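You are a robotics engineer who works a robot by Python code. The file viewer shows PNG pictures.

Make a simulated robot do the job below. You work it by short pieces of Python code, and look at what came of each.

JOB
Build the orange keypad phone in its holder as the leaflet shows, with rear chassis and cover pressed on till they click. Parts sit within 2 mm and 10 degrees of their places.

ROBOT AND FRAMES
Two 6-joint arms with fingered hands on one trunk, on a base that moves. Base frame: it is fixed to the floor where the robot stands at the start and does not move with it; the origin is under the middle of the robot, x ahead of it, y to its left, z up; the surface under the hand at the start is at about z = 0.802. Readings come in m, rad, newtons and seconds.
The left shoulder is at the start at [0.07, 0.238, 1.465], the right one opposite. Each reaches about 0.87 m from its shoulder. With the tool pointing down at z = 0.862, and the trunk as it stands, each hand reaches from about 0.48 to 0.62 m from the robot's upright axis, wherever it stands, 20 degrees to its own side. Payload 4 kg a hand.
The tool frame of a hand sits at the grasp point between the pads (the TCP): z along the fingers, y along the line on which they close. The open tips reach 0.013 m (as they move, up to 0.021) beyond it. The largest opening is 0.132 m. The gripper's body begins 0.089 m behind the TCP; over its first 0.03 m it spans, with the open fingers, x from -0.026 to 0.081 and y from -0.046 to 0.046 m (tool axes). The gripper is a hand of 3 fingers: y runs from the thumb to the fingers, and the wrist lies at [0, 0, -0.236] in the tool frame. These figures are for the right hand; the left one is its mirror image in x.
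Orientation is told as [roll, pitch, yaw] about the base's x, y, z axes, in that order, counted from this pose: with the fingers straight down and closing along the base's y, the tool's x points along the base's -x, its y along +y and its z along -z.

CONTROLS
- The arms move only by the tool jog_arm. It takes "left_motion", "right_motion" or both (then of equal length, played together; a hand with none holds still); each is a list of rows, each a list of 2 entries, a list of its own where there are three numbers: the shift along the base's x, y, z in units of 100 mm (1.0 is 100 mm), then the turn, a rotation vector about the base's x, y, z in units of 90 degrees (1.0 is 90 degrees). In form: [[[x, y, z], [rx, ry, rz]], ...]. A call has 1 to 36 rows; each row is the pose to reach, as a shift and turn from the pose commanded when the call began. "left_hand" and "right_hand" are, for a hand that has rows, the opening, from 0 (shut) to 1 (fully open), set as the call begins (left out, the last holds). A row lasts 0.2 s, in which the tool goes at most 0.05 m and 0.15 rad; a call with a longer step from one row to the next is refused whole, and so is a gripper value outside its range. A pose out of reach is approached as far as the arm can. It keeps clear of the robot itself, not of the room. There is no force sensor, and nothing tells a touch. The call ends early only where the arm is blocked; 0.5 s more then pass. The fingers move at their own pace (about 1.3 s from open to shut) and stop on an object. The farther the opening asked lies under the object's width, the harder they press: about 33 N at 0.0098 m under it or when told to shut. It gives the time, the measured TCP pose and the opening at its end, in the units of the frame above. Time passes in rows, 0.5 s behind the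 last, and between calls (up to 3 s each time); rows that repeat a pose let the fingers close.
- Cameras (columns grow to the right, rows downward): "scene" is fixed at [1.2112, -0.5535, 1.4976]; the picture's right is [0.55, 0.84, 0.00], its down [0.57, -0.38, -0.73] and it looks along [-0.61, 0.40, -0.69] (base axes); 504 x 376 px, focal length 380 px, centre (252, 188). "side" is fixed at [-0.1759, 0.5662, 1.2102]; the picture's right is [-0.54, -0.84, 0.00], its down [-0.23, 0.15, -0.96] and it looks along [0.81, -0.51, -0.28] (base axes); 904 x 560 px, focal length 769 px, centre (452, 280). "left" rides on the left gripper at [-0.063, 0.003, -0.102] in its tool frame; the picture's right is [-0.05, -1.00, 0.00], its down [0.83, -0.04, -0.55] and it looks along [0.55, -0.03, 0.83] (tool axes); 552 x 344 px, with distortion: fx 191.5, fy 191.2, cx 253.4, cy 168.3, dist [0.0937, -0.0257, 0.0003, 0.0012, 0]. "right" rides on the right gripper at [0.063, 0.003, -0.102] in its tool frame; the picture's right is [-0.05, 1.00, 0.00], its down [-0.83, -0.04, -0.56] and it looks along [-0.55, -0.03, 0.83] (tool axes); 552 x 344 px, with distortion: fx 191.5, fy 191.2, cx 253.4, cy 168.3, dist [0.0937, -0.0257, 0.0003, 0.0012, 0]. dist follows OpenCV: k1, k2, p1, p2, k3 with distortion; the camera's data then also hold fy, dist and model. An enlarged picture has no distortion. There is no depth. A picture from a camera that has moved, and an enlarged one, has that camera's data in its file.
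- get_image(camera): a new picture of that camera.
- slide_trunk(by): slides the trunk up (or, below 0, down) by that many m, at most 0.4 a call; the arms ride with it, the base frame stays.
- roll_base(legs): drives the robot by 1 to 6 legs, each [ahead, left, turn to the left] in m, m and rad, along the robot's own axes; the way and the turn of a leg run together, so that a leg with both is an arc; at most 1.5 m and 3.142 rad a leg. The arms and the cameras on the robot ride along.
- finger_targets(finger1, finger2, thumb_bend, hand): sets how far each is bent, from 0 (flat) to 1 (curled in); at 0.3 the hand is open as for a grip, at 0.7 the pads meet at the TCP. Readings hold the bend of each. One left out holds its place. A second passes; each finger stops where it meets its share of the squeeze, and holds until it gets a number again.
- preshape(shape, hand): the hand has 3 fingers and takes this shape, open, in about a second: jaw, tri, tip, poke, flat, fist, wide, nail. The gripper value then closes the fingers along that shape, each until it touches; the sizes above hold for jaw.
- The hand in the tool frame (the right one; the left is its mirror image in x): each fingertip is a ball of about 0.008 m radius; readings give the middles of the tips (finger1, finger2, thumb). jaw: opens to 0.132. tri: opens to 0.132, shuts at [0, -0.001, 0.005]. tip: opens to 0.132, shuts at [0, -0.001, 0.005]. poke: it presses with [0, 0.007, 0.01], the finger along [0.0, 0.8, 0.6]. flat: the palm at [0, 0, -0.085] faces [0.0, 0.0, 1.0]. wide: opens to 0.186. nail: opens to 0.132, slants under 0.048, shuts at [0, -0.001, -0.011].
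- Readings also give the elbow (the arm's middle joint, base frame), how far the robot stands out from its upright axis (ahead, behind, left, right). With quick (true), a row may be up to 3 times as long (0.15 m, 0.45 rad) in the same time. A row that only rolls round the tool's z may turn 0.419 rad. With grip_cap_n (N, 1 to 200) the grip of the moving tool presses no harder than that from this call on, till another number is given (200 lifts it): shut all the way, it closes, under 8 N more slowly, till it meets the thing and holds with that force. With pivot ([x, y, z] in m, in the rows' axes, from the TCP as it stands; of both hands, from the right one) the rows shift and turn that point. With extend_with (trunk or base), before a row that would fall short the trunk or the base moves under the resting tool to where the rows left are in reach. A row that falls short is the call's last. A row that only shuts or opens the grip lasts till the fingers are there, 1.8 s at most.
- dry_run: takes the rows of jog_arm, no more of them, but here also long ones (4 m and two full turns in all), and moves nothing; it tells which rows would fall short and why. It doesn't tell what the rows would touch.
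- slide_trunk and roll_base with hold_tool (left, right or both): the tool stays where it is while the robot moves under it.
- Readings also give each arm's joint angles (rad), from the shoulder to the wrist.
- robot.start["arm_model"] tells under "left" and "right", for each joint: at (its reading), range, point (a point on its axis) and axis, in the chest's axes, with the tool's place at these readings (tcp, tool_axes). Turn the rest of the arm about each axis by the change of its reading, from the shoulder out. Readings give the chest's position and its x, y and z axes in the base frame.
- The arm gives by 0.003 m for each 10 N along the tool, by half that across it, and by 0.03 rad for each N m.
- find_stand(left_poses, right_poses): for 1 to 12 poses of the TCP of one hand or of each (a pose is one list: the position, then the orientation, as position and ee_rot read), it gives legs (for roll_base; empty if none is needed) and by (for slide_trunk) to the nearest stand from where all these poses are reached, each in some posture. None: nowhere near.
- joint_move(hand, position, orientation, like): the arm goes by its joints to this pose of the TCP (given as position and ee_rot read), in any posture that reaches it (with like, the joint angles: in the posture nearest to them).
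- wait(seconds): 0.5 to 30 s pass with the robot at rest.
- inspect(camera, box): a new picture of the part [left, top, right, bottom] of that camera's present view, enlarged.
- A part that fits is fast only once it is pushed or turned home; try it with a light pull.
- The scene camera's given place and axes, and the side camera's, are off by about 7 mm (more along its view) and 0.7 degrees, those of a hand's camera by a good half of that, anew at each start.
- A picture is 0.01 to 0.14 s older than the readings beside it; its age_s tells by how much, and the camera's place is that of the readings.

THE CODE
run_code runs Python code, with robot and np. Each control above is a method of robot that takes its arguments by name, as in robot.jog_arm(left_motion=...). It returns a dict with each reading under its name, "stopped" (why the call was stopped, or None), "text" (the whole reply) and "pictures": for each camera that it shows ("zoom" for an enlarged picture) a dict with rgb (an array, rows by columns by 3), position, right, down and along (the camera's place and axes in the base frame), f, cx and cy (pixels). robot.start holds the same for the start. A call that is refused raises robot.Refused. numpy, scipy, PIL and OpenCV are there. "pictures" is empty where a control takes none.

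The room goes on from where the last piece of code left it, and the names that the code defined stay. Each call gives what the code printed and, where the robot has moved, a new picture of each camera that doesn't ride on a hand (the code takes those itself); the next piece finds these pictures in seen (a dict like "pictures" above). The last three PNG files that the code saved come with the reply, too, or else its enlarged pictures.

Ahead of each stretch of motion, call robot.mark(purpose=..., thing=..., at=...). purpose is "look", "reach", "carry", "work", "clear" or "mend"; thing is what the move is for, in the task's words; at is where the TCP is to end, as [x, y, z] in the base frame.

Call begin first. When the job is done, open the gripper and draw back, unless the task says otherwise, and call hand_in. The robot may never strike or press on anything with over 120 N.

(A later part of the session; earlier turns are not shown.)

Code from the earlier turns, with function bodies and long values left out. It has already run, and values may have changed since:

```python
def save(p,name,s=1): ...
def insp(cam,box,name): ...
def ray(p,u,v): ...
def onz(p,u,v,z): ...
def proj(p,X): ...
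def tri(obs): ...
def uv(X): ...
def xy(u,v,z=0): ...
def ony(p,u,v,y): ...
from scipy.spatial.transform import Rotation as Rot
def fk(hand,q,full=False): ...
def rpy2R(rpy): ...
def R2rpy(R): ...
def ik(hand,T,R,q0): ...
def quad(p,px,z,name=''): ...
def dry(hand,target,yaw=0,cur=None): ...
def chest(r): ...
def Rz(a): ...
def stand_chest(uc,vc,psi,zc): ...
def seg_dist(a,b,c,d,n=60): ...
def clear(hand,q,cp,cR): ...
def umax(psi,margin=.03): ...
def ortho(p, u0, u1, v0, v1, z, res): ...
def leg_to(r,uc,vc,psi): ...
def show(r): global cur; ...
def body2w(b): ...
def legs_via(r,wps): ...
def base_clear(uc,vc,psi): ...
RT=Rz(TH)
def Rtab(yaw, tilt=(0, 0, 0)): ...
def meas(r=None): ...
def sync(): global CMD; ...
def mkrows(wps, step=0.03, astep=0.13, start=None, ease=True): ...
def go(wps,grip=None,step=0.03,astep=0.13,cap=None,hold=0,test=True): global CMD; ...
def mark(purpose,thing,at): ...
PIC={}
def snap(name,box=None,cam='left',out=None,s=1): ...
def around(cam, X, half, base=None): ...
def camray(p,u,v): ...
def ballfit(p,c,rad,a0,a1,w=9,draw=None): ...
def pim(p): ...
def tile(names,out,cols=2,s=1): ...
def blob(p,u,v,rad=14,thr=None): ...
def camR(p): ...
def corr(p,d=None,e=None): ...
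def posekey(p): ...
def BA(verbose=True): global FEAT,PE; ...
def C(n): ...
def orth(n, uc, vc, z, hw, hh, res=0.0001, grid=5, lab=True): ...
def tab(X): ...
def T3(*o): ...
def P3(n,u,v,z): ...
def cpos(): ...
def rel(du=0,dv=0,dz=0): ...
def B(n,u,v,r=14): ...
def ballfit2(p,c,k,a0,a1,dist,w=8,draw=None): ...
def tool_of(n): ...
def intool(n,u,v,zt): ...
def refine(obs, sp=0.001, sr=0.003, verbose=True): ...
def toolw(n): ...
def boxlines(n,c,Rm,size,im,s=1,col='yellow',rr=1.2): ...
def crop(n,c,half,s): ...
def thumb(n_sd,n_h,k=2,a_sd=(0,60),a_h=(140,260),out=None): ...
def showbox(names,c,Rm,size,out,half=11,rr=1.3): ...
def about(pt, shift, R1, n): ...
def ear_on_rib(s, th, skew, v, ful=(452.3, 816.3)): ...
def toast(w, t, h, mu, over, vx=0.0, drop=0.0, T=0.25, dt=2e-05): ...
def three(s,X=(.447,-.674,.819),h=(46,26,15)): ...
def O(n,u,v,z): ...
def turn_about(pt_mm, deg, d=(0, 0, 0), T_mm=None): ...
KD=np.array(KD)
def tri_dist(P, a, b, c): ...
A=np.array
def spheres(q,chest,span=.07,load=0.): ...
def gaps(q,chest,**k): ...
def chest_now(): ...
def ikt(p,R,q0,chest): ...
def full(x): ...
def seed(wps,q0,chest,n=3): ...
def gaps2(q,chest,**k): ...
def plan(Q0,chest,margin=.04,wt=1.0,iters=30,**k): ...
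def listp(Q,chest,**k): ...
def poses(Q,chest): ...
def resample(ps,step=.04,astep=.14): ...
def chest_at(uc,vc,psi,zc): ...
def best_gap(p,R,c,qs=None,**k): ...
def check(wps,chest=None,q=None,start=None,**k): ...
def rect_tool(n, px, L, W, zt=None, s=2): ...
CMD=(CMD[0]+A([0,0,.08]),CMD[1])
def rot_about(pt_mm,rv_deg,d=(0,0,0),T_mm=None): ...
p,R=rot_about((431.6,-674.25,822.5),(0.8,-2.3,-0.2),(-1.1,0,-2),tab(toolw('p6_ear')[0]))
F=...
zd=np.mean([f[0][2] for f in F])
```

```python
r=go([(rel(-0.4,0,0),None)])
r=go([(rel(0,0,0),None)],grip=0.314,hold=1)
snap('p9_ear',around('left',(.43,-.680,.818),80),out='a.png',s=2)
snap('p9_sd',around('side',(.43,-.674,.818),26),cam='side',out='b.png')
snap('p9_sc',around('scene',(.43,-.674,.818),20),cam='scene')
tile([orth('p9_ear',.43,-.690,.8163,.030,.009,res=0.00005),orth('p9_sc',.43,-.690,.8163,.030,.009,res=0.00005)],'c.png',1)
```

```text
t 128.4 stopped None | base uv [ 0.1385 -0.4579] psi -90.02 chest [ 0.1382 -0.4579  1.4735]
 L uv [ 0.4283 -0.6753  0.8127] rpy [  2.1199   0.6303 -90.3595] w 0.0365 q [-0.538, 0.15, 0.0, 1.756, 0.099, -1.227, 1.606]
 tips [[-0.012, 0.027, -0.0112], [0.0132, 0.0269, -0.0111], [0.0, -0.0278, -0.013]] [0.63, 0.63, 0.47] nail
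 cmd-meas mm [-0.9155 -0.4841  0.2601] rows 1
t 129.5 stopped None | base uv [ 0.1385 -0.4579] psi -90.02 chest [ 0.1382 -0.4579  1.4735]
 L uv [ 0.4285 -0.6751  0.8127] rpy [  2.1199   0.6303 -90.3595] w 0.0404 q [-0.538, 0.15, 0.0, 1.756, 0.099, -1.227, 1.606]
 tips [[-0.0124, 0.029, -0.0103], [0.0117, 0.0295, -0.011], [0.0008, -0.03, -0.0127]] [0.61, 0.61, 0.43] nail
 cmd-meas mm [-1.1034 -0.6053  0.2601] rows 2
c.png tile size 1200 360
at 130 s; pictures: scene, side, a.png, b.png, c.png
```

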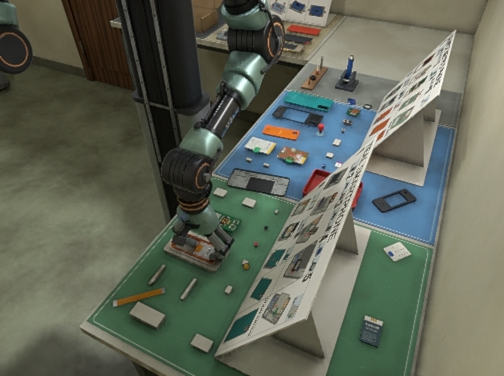

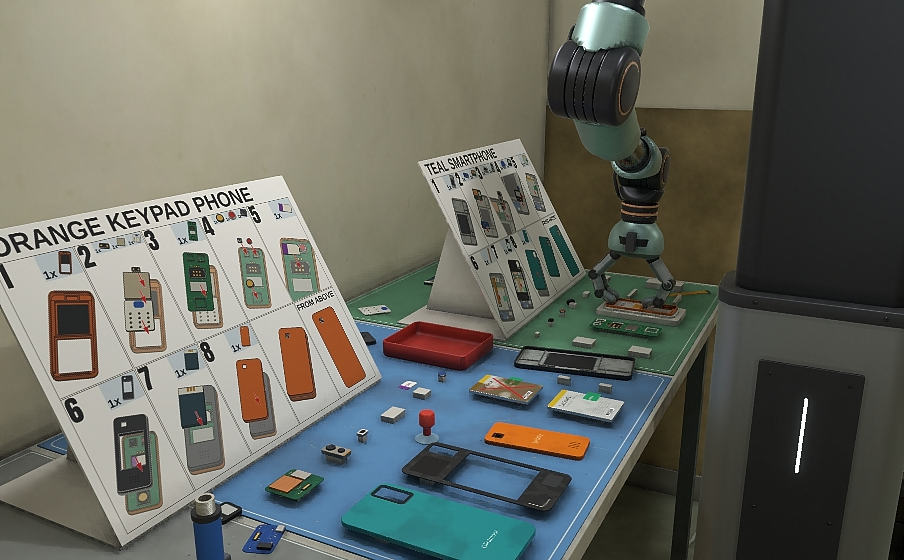

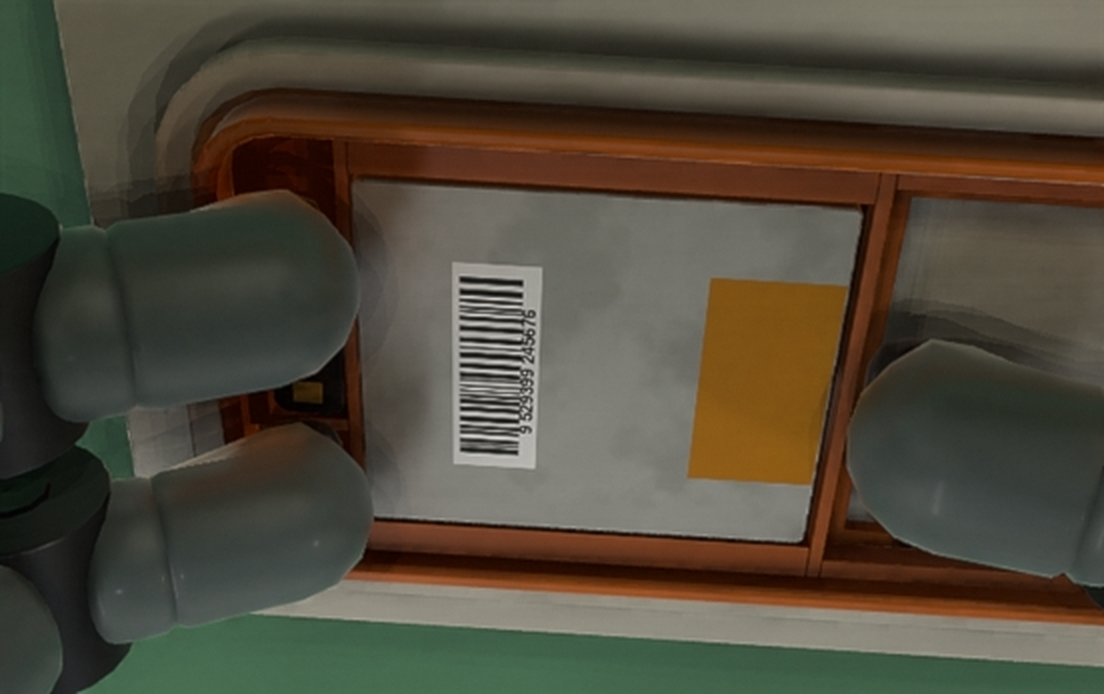

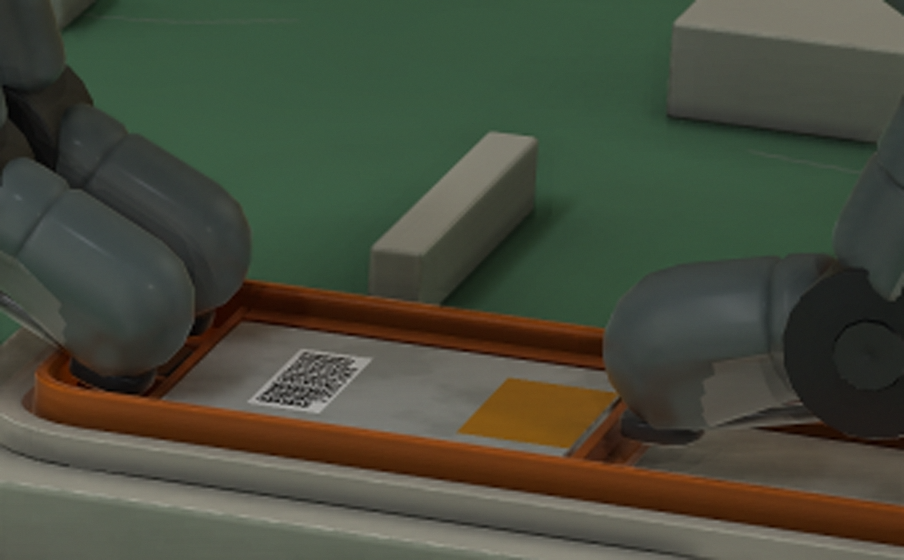

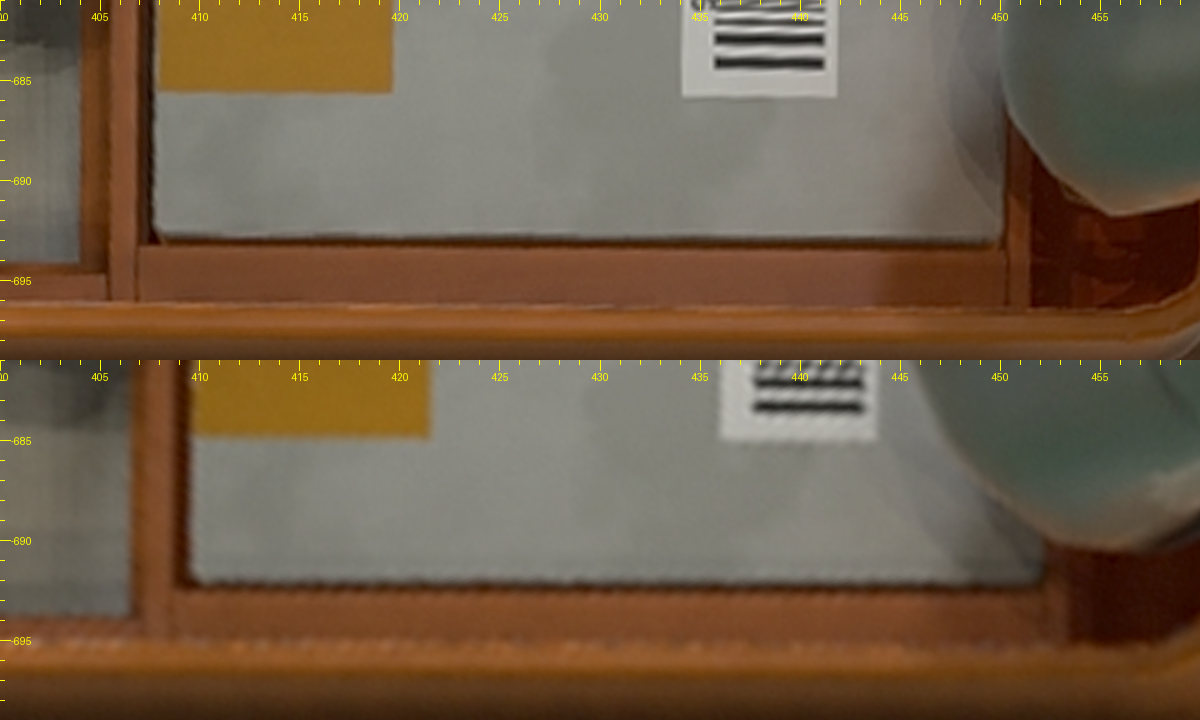

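```python
ch=chest_now(); q0=A(cur['left_joint angles'])
Q=seed([((.43,-.675,.86),Rtab(-90)),((.54,-.72,.98),Rtab(-115,(10,-5,0))),((.68,-.76,1.11),Rtab(-150,(20,-8,0))),((.79,-.74,1.09),Rtab(-180,(20,0,0))),((.82,-.64,.95),Rtab(-195,(12,0,0))),((.8169,-.4845,.85),Rtab(-220.1))],q0,ch,n=5)
Qk,c=plan(Q,ch,span=.072,iters=50); print(c); listp(Qk,ch,span=.072)
check([((.8169,-.4845,.798),None)],ch,Qk[-1],((.8169,-.4845,.85),Rtab(-220.1)),span=.072)
```

```text
0.032520978646532084
[ 0.43  -0.675  0.86 ] tilt [-0. -0.] yaw -90 q [-0.59  0.23  1.93  0.2  -1.34  1.65] leaf 0.089(34) wall 0.383 low 0.037
[ 0.456 -0.688  0.884] tilt [1. 2.] yaw -101 q [-0.55  0.35  1.97  0.3  -1.43  1.52] leaf 0.079(34) wall 0.356 low 0.061
[ 0.481 -0.701  0.909] tilt [2. 4.] yaw -112 q [-0.51  0.47  2.    0.39 -1.52  1.38] leaf 0.072(34) wall 0.321 low 0.085
[ 0.506 -0.712  0.936] tilt [3. 6.] yaw -123 q [-0.47  0.59  2.02  0.49 -1.6   1.24] leaf 0.068(34) wall 0.289 low 0.111
[ 0.531 -0.723  0.963] tilt [5. 8.] yaw -133 q [-0.42  0.7   2.03  0.58 -1.68  1.11] leaf 0.066(34) wall 0.260 low 0.136
[ 0.557 -0.733  0.99 ] tilt [ 7. 10.] yaw -142 q [-0.37  0.8   2.03  0.67 -1.74  0.97] leaf 0.064(34) wall 0.236 low 0.162
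[ 0.582 -0.741  1.017] tilt [10. 13.] yaw -150 q [-0.32  0.9   2.01  0.75 -1.8   0.84] leaf 0.063(34) wall 0.215 low 0.187
[ 0.607 -0.748  1.044] tilt [11. 15.] yaw -158 q [-0.28  0.99  1.99  0.83 -1.85  0.7 ] leaf 0.057(37) wall 0.198 low 0.212
[ 0.633 -0.753  1.069] tilt [13. 17.] yaw -164 q [-0.24  1.07  1.95  0.91 -1.89  0.56] leaf 0.049(37) wall 0.185 low 0.234
[ 0.658 -0.756  1.091] tilt [14. 20.] yaw -169 q [-0.2   1.14  1.89  0.97 -1.91  0.42] leaf 0.040(37) wall 0.174 low 0.254
[ 0.683 -0.757  1.108] tilt [13. 22.] yaw -173 q [-0.17  1.2   1.82  1.03 -1.93  0.28] leaf 0.036(37) wall 0.167 low 0.270
[ 0.709 -0.754  1.118] tilt [12. 24.] yaw -177 q [-0.15  1.25  1.74  1.07 -1.93  0.14] leaf 0.038(31) wall 0.157 low 0.279
[ 0.733 -0.749  1.121] tilt [10. 26.] yaw -180 q [-0.15  1.28  1.64  1.11 -1.91  0.  ] leaf 0.037(31) wall 0.142 low 0.281
[ 0.756 -0.74   1.116] tilt [ 8. 27.] yaw -184 q [-0.16  1.29  1.54  1.14 -1.88 -0.14] leaf 0.038(31) wall 0.115 low 0.275
[ 0.774 -0.728  1.103] tilt [ 6. 28.] yaw -189 q [-0.18  1.3   1.45  1.16 -1.83 -0.29] leaf 0.038(28) wall 0.092 low 0.263
[ 0.789 -0.713  1.085] tilt [ 4. 28.] yaw -195 q [-0.22  1.3   1.37  1.19 -1.77 -0.45] leaf 0.034(28) wall 0.073 low 0.245
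[ 0.8   -0.697  1.064] tilt [ 2. 27.] yaw -202 q [-0.28  1.3   1.31  1.22 -1.69 -0.61] leaf 0.032(28) wall 0.055 low 0.224
[ 0.806 -0.679  1.04 ] tilt [ 1. 27.] yaw -210 q [-0.35  1.3   1.27  1.26 -1.6  -0.77] leaf 0.033(28) wall 0.044 low 0.201
[ 0.81  -0.66   1.016] tilt [-0. 25.] yaw -218 q [-0.44  1.3   1.24  1.31 -1.49 -0.93] leaf 0.038(28) wall 0.034 low 0.177
[ 0.81  -0.639  0.989] tilt [-1. 24.] yaw -225 q [-0.53  1.29  1.22  1.36 -1.37 -1.09] leaf 0.038(25) wall 0.025 low 0.153
[ 0.809 -0.617  0.962] tilt [-2. 21.] yaw -230 q [-0.62  1.27  1.21  1.41 -1.25 -1.22] leaf 0.030(25) wall 0.021 low 0.128
[ 0.805 -0.594  0.933] tilt [-3. 18.] yaw -233 q [-0.7   1.24  1.19  1.46 -1.11 -1.34] leaf 0.030(25) wall 0.021 low 0.102
[ 0.802 -0.569  0.907] tilt [-3. 14.] yaw -233 q [-0.78  1.2   1.17  1.53 -0.96 -1.44] leaf 0.041(25) wall 0.023 low 0.078
[ 0.803 -0.543  0.884] tilt [-3.  9.] yaw -231 q [-0.83  1.15  1.12  1.61 -0.82 -1.53] leaf 0.048(30) wall 0.024 low 0.057
[ 0.808 -0.515  0.865] tilt [-2.  4.] yaw -226 q [-0.87  1.08  1.06  1.72 -0.7  -1.61] leaf 0.034(28) wall 0.023 low 0.041
[ 0.817 -0.485  0.85 ] tilt [-0. -0.] yaw -220 q [-0.89  1.01  0.99  1.85 -0.59 -1.7 ] leaf 0.031(28) wall 0.022 low 0.027
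leaf 0.016 (array([ 0.817, -0.484,  0.798]), np.int64(28)) wall 0.022 (array([ 0.817, -0.484,  0.837]), np.int64(40)) end q [-0.53  0.84  0.    0.62  1.69 -0.7  -1.92]
at 130 s; pictures: none, as the robot has not moved
```

```python
def Rn(yaw,t=1.3): return Rtab(yaw)@Rot.from_rotvec([-np.radians(t),0,0]).as_matrix()
mark('clear','display',cpos()+[0,0,.012])
r=go([(rel(0,0,12),None)])
mark('reach','keypad',(.8165,-.485,.799))
PK=poses(Qk,ch)
path=resample([(cpos(),CMD[1])]+PK[1:-1]+[(A([.8160,-.4853,.845]),Rn(-220.1))],step=.04)
r=go(path+[((.8160,-.4853,.825),None,.02),((.8160,-.4853,.811),None,.014)],astep=.149,grip=0.365,hold=1)
g=gaps2(A(cur['left_joint angles']),chest_now())[0]; n=len(g)//3; print(g[:n].min(),g[n:2*n].min())
snap('q1_ear',around('left',(.817,-.484,.805),90),out='a.png',s=2)
snap('q1_sd',around('side',(.817,-.484,.81),32),cam='side',out='b.png')
```

```text
t 130.1 stopped None | base uv [ 0.1385 -0.4579] psi -90.02 chest [ 0.1382 -0.4577  1.4735]
 L uv [ 0.428  -0.675   0.8266] rpy [  2.1199   0.5157 -90.3595] w 0.0409 q [-0.555, 0.155, 0.0, 1.808, 0.099, -1.26, 1.613]
 tips [[-0.0124, 0.029, -0.0103], [0.0117, 0.0295, -0.011], [0.0008, -0.03, -0.0127]] [0.61, 0.61, 0.44] nail
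 cmd-meas mm [-0.6221 -0.7738 -1.6399] rows 1
t 136.8 stopped None | base uv [ 0.1385 -0.4579] psi -90.02 chest [ 0.1405 -0.4588  1.4761]
 L uv [ 0.8171 -0.4845  0.8127] rpy [  1.2032  -0.2292 140.0268] w 0.0487 q [-0.635, 0.876, 0.0, 0.721, 1.768, -0.686, -1.888]
 tips [[-0.0117, 0.0317, -0.0108], [0.0123, 0.0316, -0.0097], [0.0003, -0.0332, -0.0118]] [0.59, 0.59, 0.42] nail
 cmd-meas mm [-1.145  -0.7638 -1.7   ] rows 28
0.022882633064341223 0.022301696706255047
at 137 s; pictures: scene, side, a.png, b.png
```

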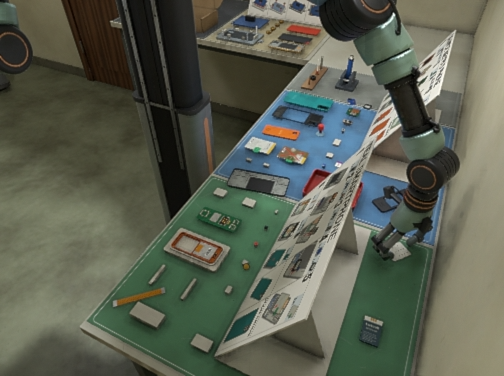

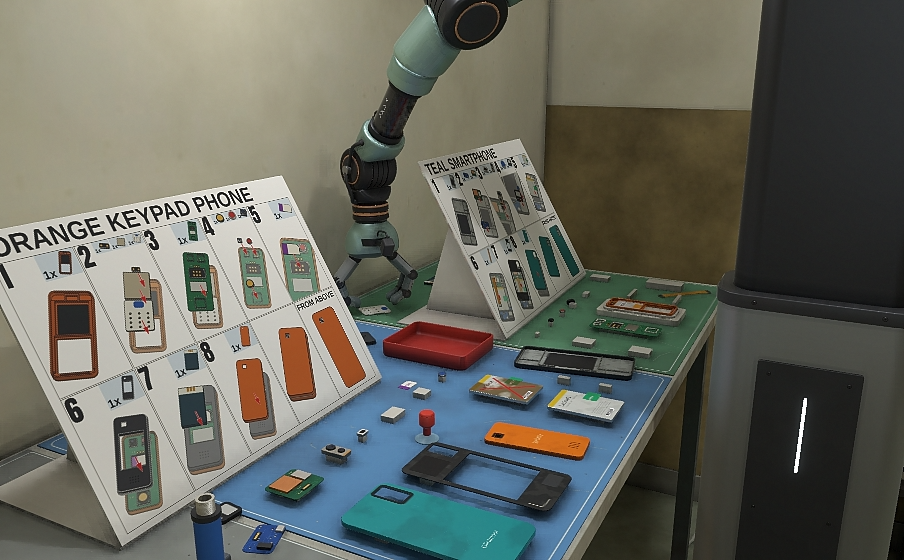

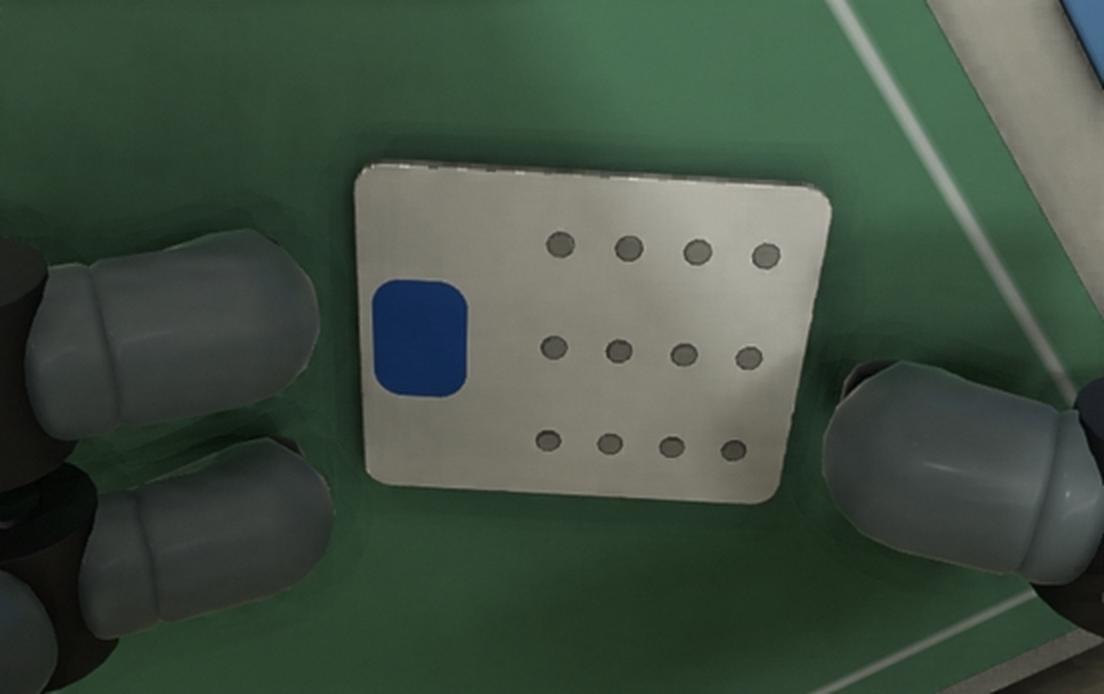

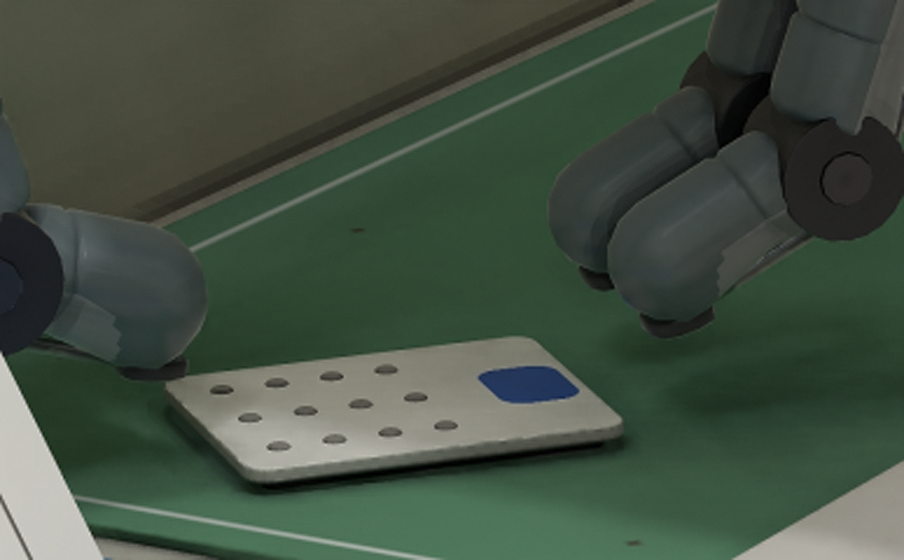

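```python
hp=[(560,245),(766,256),(548,441),(734,450)]
refine([('q1_ear',KD[i],*B('q1_ear',hp[i][0]/2,hp[i][1]/2,9)[1:]) for i in range(4)])
T,R=toolw('q1_ear'); print(tab(T)); zt=(R.T@(RT@KD[4]/1000-T))[2]*1000; print('zt',zt)
P=rect_tool('q1_ear',[(836,187),(354,165),(367,485),(776,505)],47.5,39,zt=zt); print(P)
print('thumb nail front',intool('q1_ear',841/2,398/2,-3.6),'f2',intool('q1_ear',303/2,455/2,-3.0))
c=thumb('q1_sd','q1_ear',a_sd=(270,380),a_h=(130,220),out='b.png')
c=thumb('q1_sd','q1_ear',k=0,a_sd=(130,230),a_h=(-70,70),out='c.png')
```

```text
pose fix [-0.41  0.67 -0.3 ] [ 0.02  0.01 -0.02] res [-0.1  0.3  0.2  0.2 -0.6 -0.9  0.5  0.2]
[ 816.91 -484.86  811.84]
zt 6.562247853074089
centre [-0.7  -1.2   6.56] size 47.37 38.87 len axis 0.26 wid axis -90.08
[[-20.1612 -24.7994   6.5622]
 [-20.1073  22.4481   6.5622]
 [ 18.4984  22.5199   6.5622]
 [ 18.9741 -24.9737   6.5622]]
thumb nail front [ -2.1441 -26.58    -3.6   ] f2 [ 7.915  27.5548 -3.    ]
ball 2 (array([ 837.57, -459.21,  822.68]), array([0.1, 0.1])) fit 1.39 0.3 from readings [ 838.65 -459.47  823.  ]
b.png tile size 904 560
ball 0 (array([ 787.54, -501.34,  823.02]), array([0.21, 0.21])) fit 0.86 0.45 from readings [ 787.72 -501.46  823.28]
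c.png tile size 904 560
at 137 s; pictures: b.png, c.png
```

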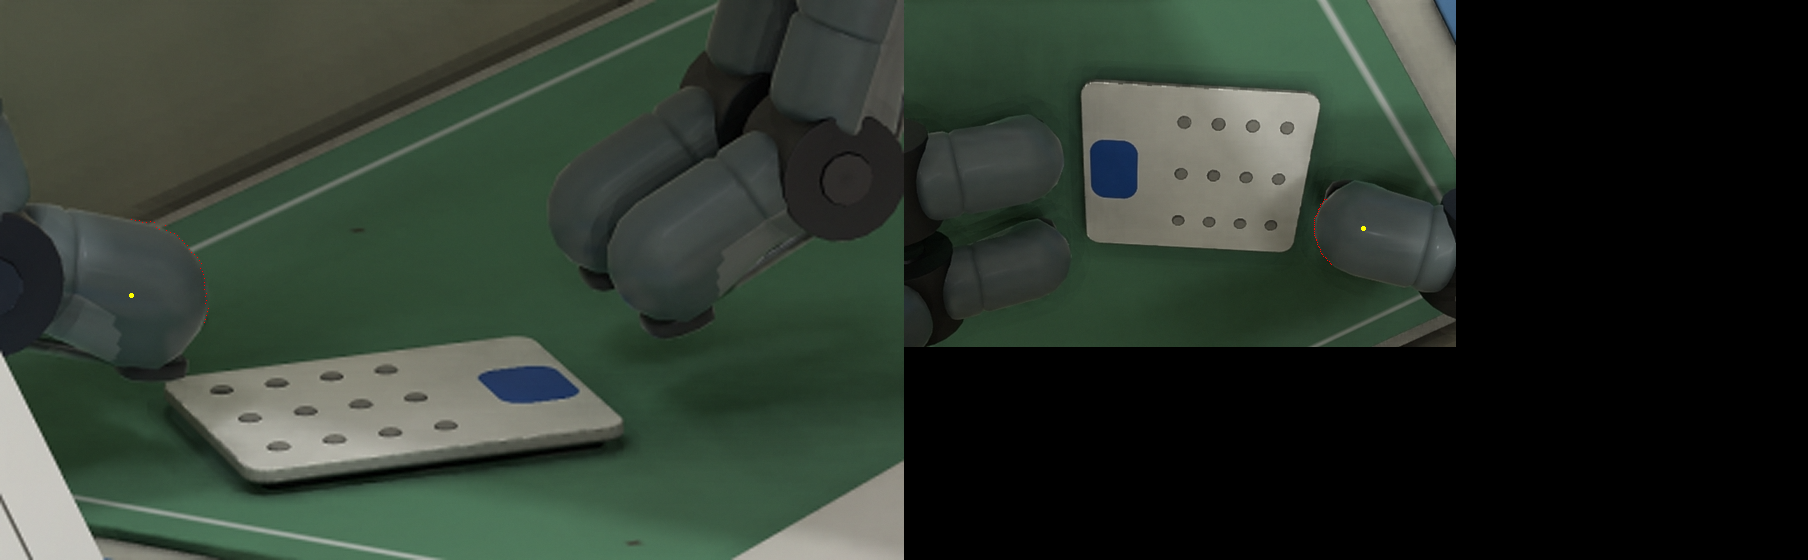

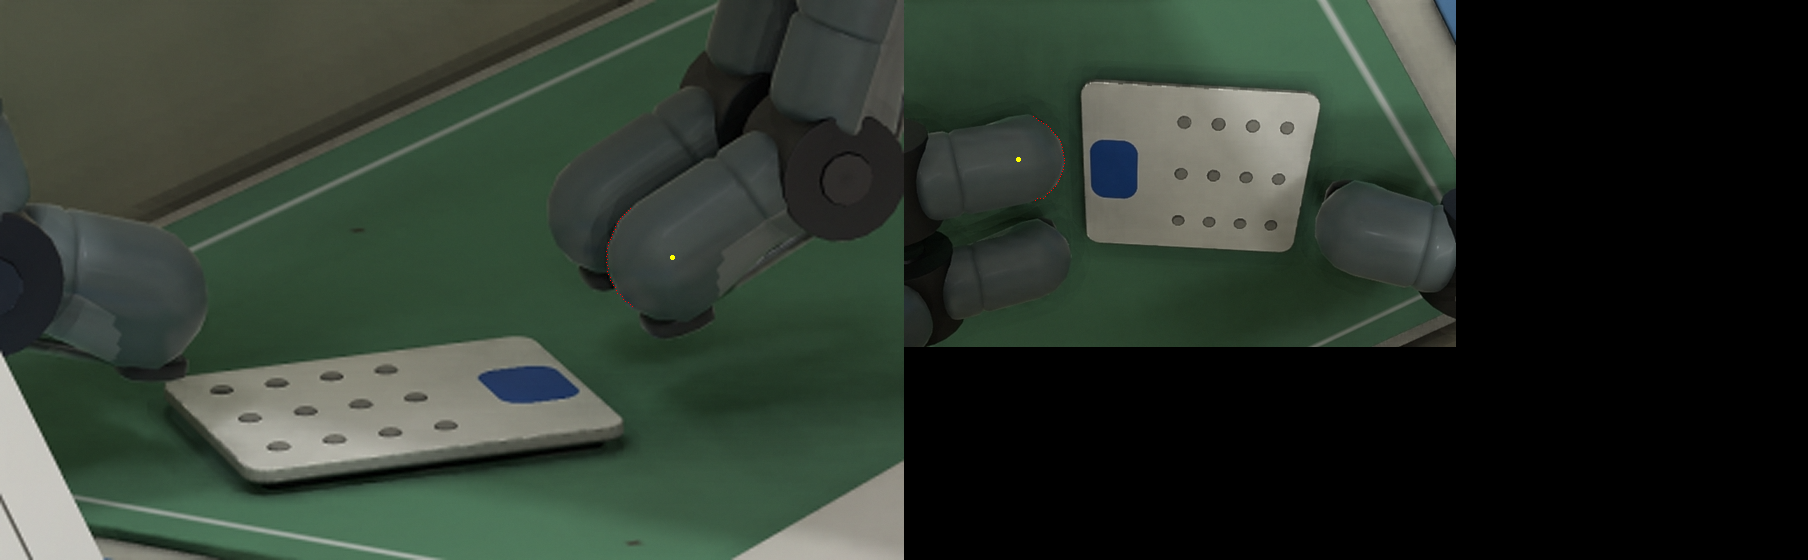

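```python
r=go([(rel(0.5,1.65,-5),Rn(-220.0,0.6),0.006),(rel(0.5,1.65,-10.5),None,0.003)],hold=1)
snap('q2_ear',around('left',(.817,-.484,.805),90),out='a.png',s=2)
snap('q2_sd',around('side',(.817,-.484,.808),26),cam='side',out='b.png')
```

```text
t 137.7 stopped None | base uv [ 0.1385 -0.4579] psi -90.02 chest [ 0.1405 -0.4592  1.4761]
 L uv [ 0.8166 -0.4813  0.8013] rpy [  0.7448  -0.1146 140.0268] w 0.0487 q [-0.565, 0.843, 0.0, 0.639, 1.737, -0.696, -1.934]
 tips [[-0.0117, 0.0317, -0.0108], [0.0123, 0.0316, -0.0097], [0.0003, -0.0332, -0.0118]] [0.59, 0.59, 0.42] nail
 cmd-meas mm [-0.11   -2.3347 -0.8   ] rows 4
at 138 s; pictures: scene, side, a.png, b.png
```

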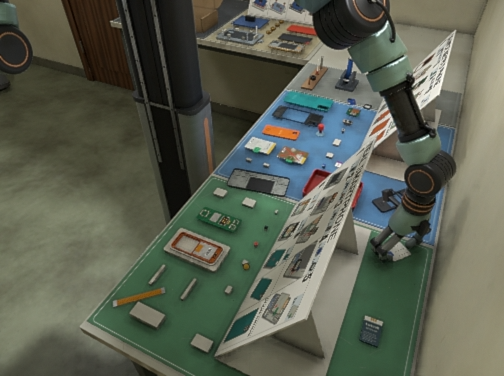

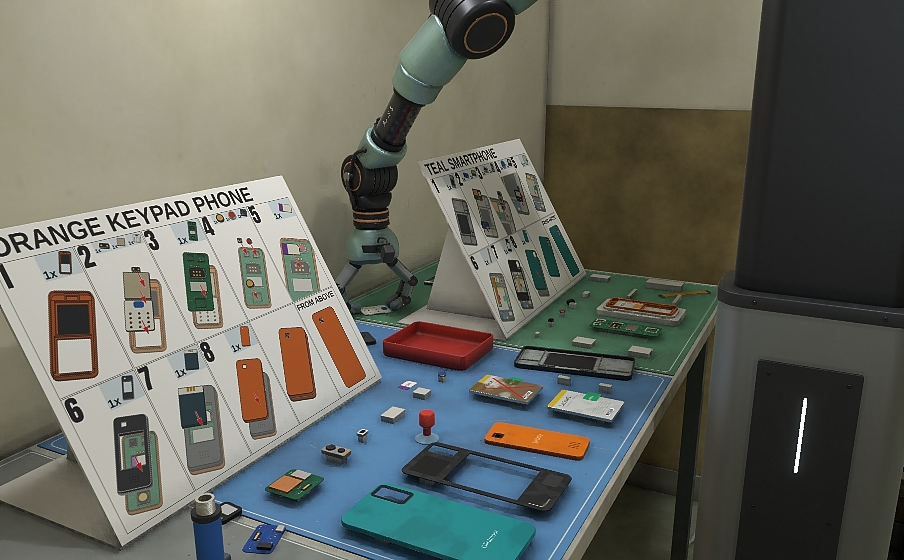

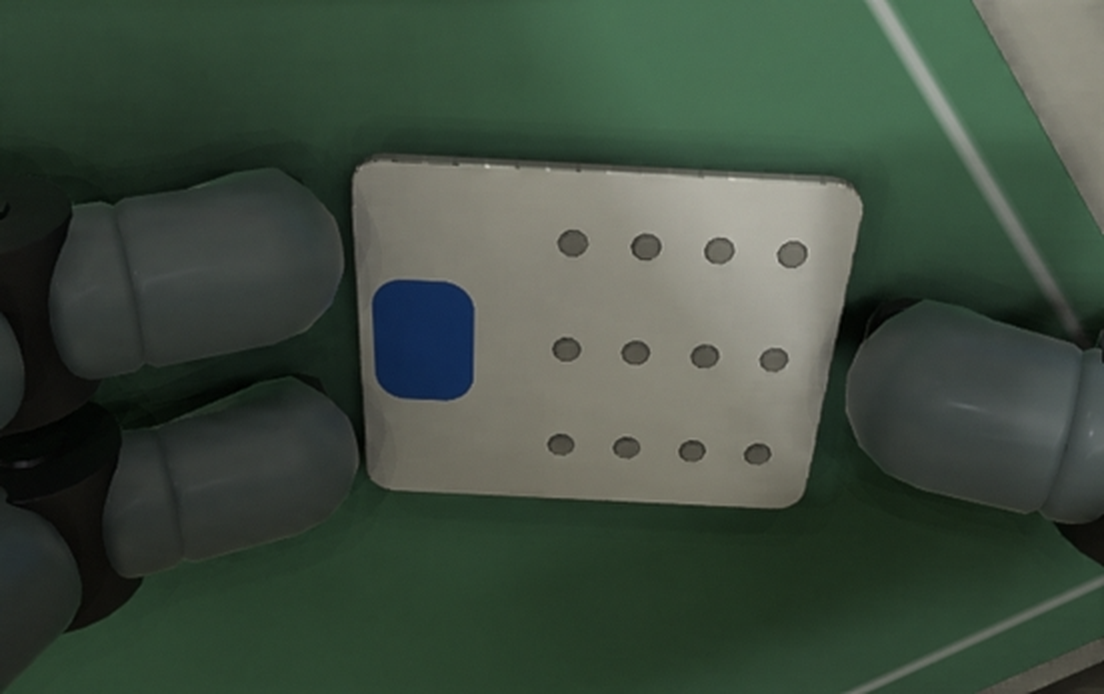

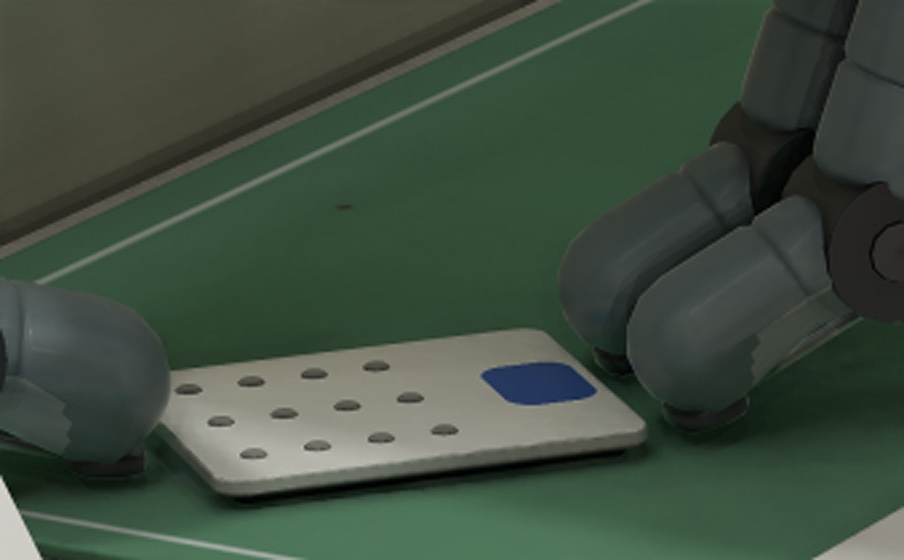

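```python
r=go([(rel(0,0,0),None)],grip=0,cap=5,hold=3)
mark('carry','keypad',(.383,-.675,.814))
r=go([(rel(0,0,12),None,0.006)])
snap('q3_ear',around('left',(.817,-.484,.816),90),out='a.png',s=2)
snap('q3_sd',around('side',(.817,-.484,.818),26),cam='side',out='b.png')
```

```text
t 139.1 stopped None | base uv [ 0.1385 -0.4579] psi -90.02 chest [ 0.1404 -0.4591  1.4761]
 L uv [ 0.8168 -0.4814  0.8017] rpy [  0.7448  -0.1146 140.0268] w 0.04 q [-0.567, 0.843, 0.0, 0.642, 1.737, -0.695, -1.932]
 tips [[-0.0119, 0.0281, -0.011], [0.012, 0.0284, -0.0112], [0.0004, -0.0298, -0.0124]] [0.62, 0.62, 0.45] nail
 cmd-meas mm [-0.2822 -2.2329 -1.2   ] rows 4
t 140.2 stopped None | base uv [ 0.1385 -0.4579] psi -90.02 chest [ 0.1406 -0.4591  1.4761]
 L uv [ 0.8165 -0.4831  0.8125] rpy [  0.7448  -0.1146 140.0268] w 0.04 q [-0.654, 0.881, 0.0, 0.745, 1.761, -0.672, -1.866]
 tips [[-0.0119, 0.0281, -0.011], [0.012, 0.0284, -0.0112], [0.0004, -0.0298, -0.0124]] [0.62, 0.62, 0.45] nail
 cmd-meas mm [ 0.0158 -0.5503  0.    ] rows 2
at 140 s; pictures: scene, side, a.png, b.png
```

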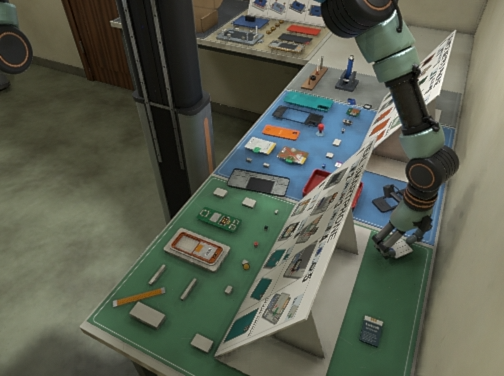

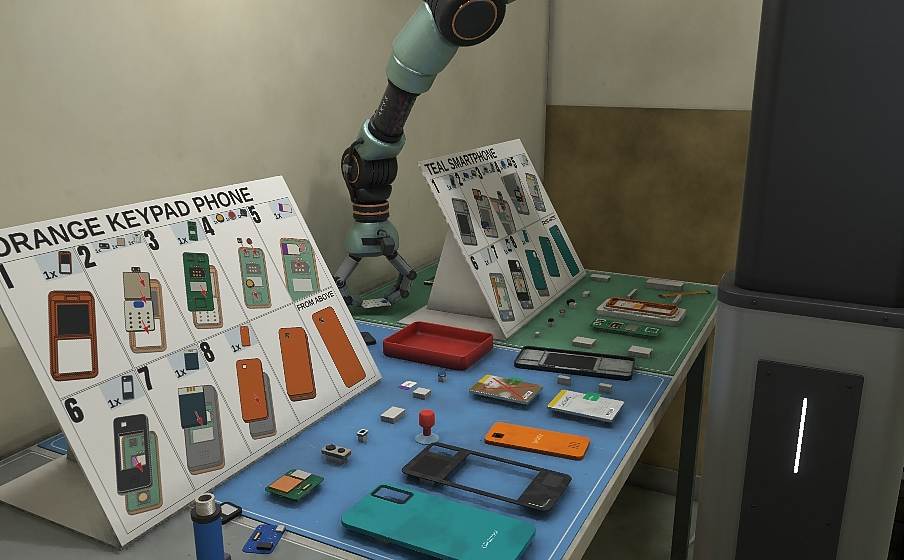

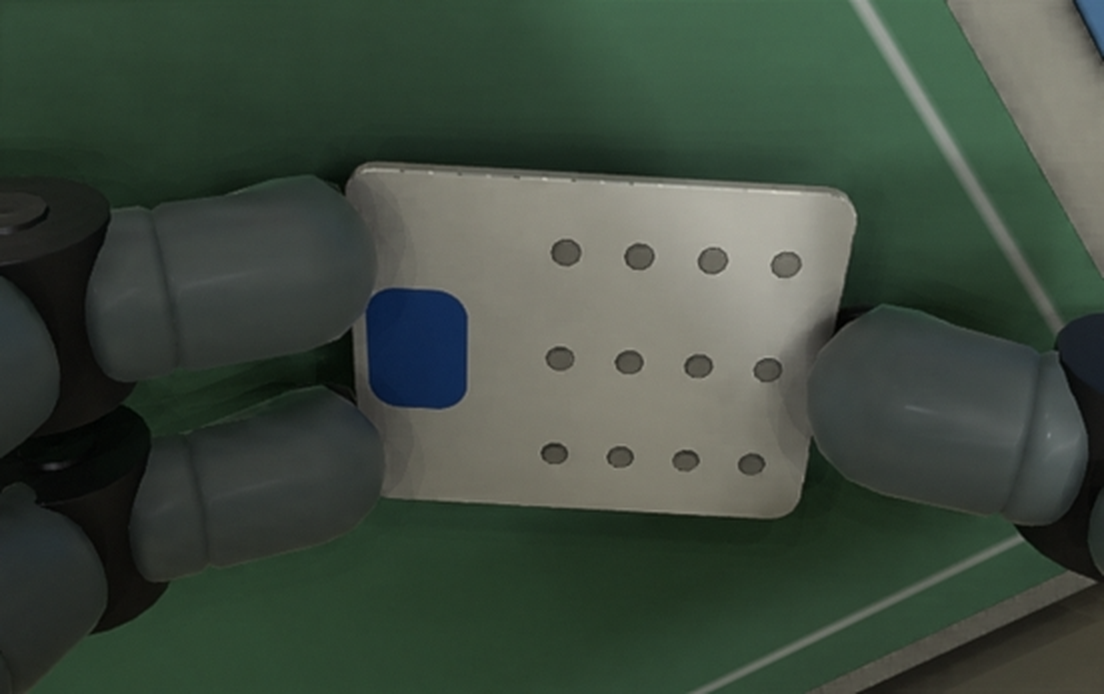

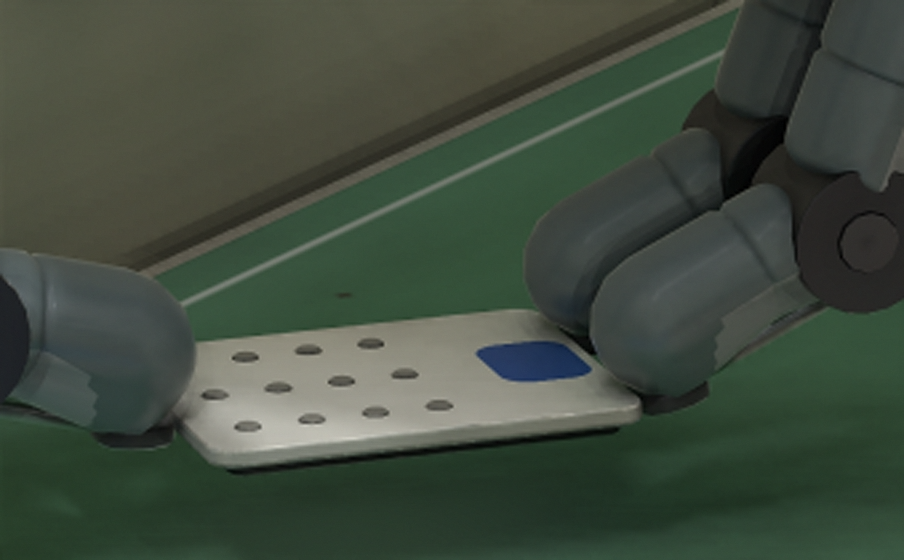

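```python
ch=chest_now()
Q=Qk[::-1].copy(); Q[-1]=ikt((.3825,-.6757,.86),Rtab(-90),Q[-1],ch)[0]; Q[0]=ikt((.8165,-.4835,.85),Rtab(-220),Q[0],ch)[0]
Qk2,c=plan(Q,ch,span=.072,load=.032,iters=25); print(c)
PK2=poses(Qk2,ch)
path=resample([(cpos(),CMD[1])]+PK2+[(A([.3822,-.6757,.836]),Rn(-90,-1.5))],step=.036)
check([(p,R) for p,R,_ in path],span=.072,load=.03)
```

```text
0.03664075331594555
leaf 0.024 (array([ 0.817, -0.484,  0.827]), np.int64(28)) wall 0.022 (array([ 0.808, -0.606,  0.945]), np.int64(40)) end q [-0.56  0.04  0.    1.85  0.06 -1.29  1.57]
at 140 s; pictures: none, as the robot has not moved
```

```python
r=go(path+[((.3822,-.6757,.8200),None,.009)],astep=.149,hold=1)
snap('q4_ear',around('left',(.383,-.678,.82),90),out='a.png',s=2)
snap('q4_sd',around('side',(.383,-.674,.82),32),cam='side',out='b.png')
snap('q4_sc',around('scene',(.383,-.674,.82),22),cam='scene',out='c.png')
```

```text
t 147.3 stopped None | base uv [ 0.1385 -0.4579] psi -90.02 chest [ 0.1378 -0.4586  1.4753]
 L uv [ 0.3831 -0.675   0.8203] rpy [ -1.4324  -0.0573 -90.1303] w 0.0 q [-0.553, 0.045, 0.0, 1.799, 0.068, -1.241, 1.569]
 tips [[-0.0119, 0.0027, -0.011], [0.0122, 0.0023, -0.0109], [-0.0004, -0.0078, -0.0123]] [0.77, 0.77, 0.88] nail
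 cmd-meas mm [-0.9337 -0.6651 -0.3   ] rows 32
at 147 s; pictures: scene, side, a.png, b.png, c.png
```

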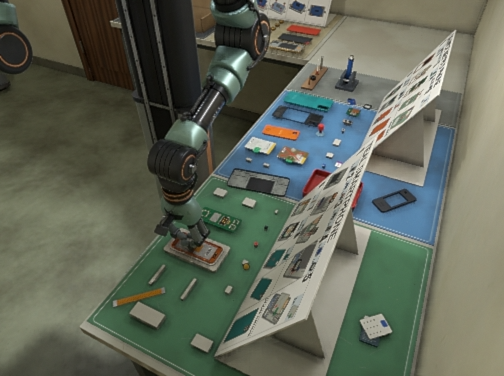

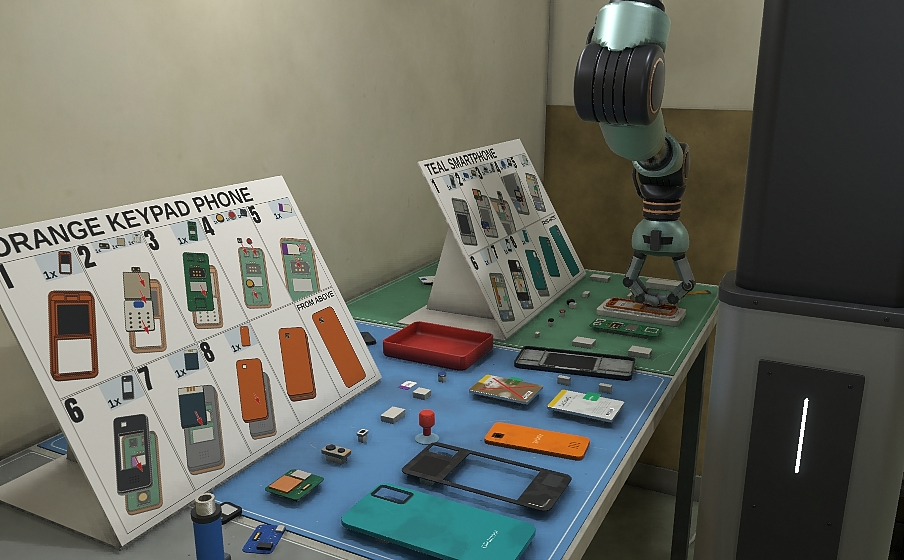

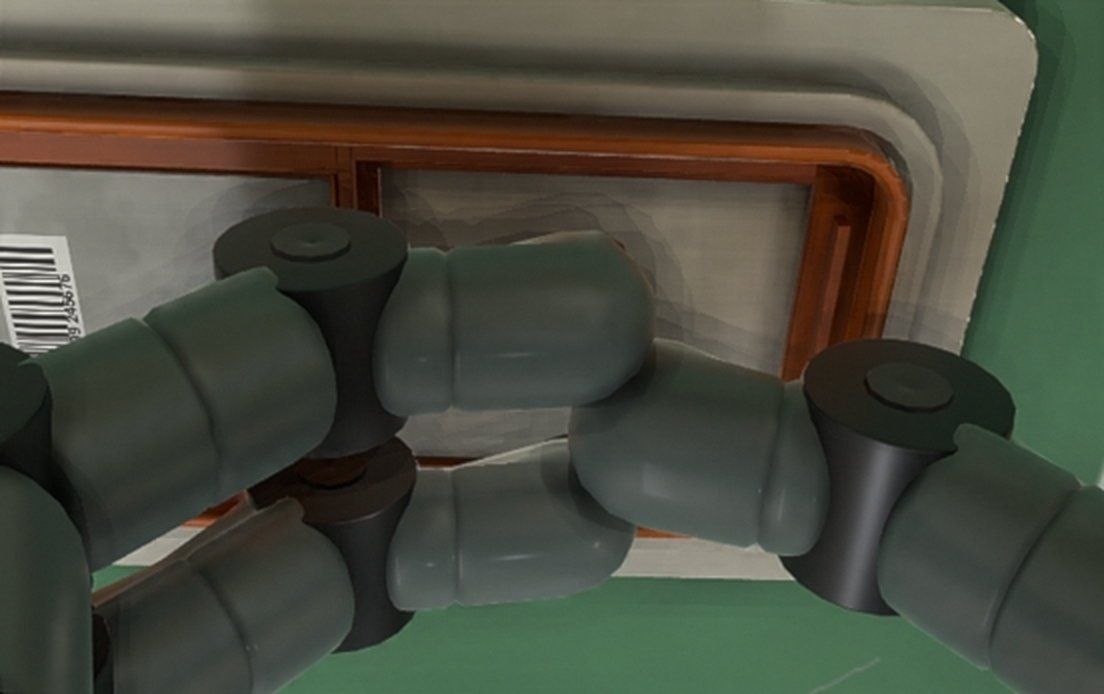

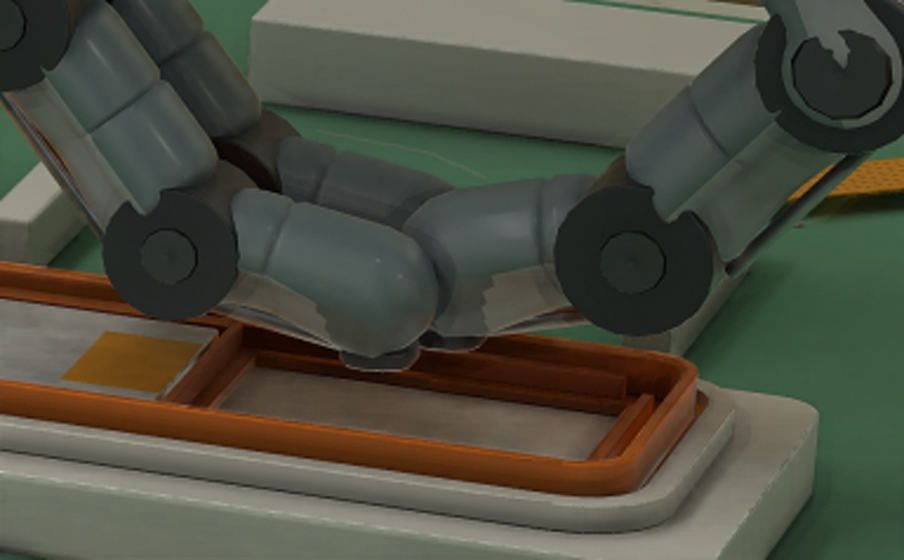

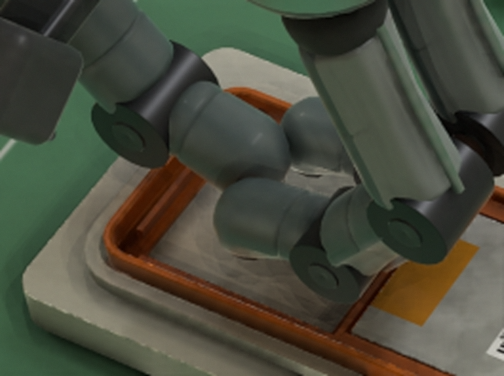

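```python
snap('r1_sc',around('scene',(.815,-.695,.808),34),cam='scene',out='a.png',s=2)
snap('r1_sd',around('side',(.825,-.68,.808),24),cam='side',out='b.png')
save(PIC['p1_batsc'],'c.png',2)
```

```text
at 147 s; pictures: a.png, b.png, c.png
```

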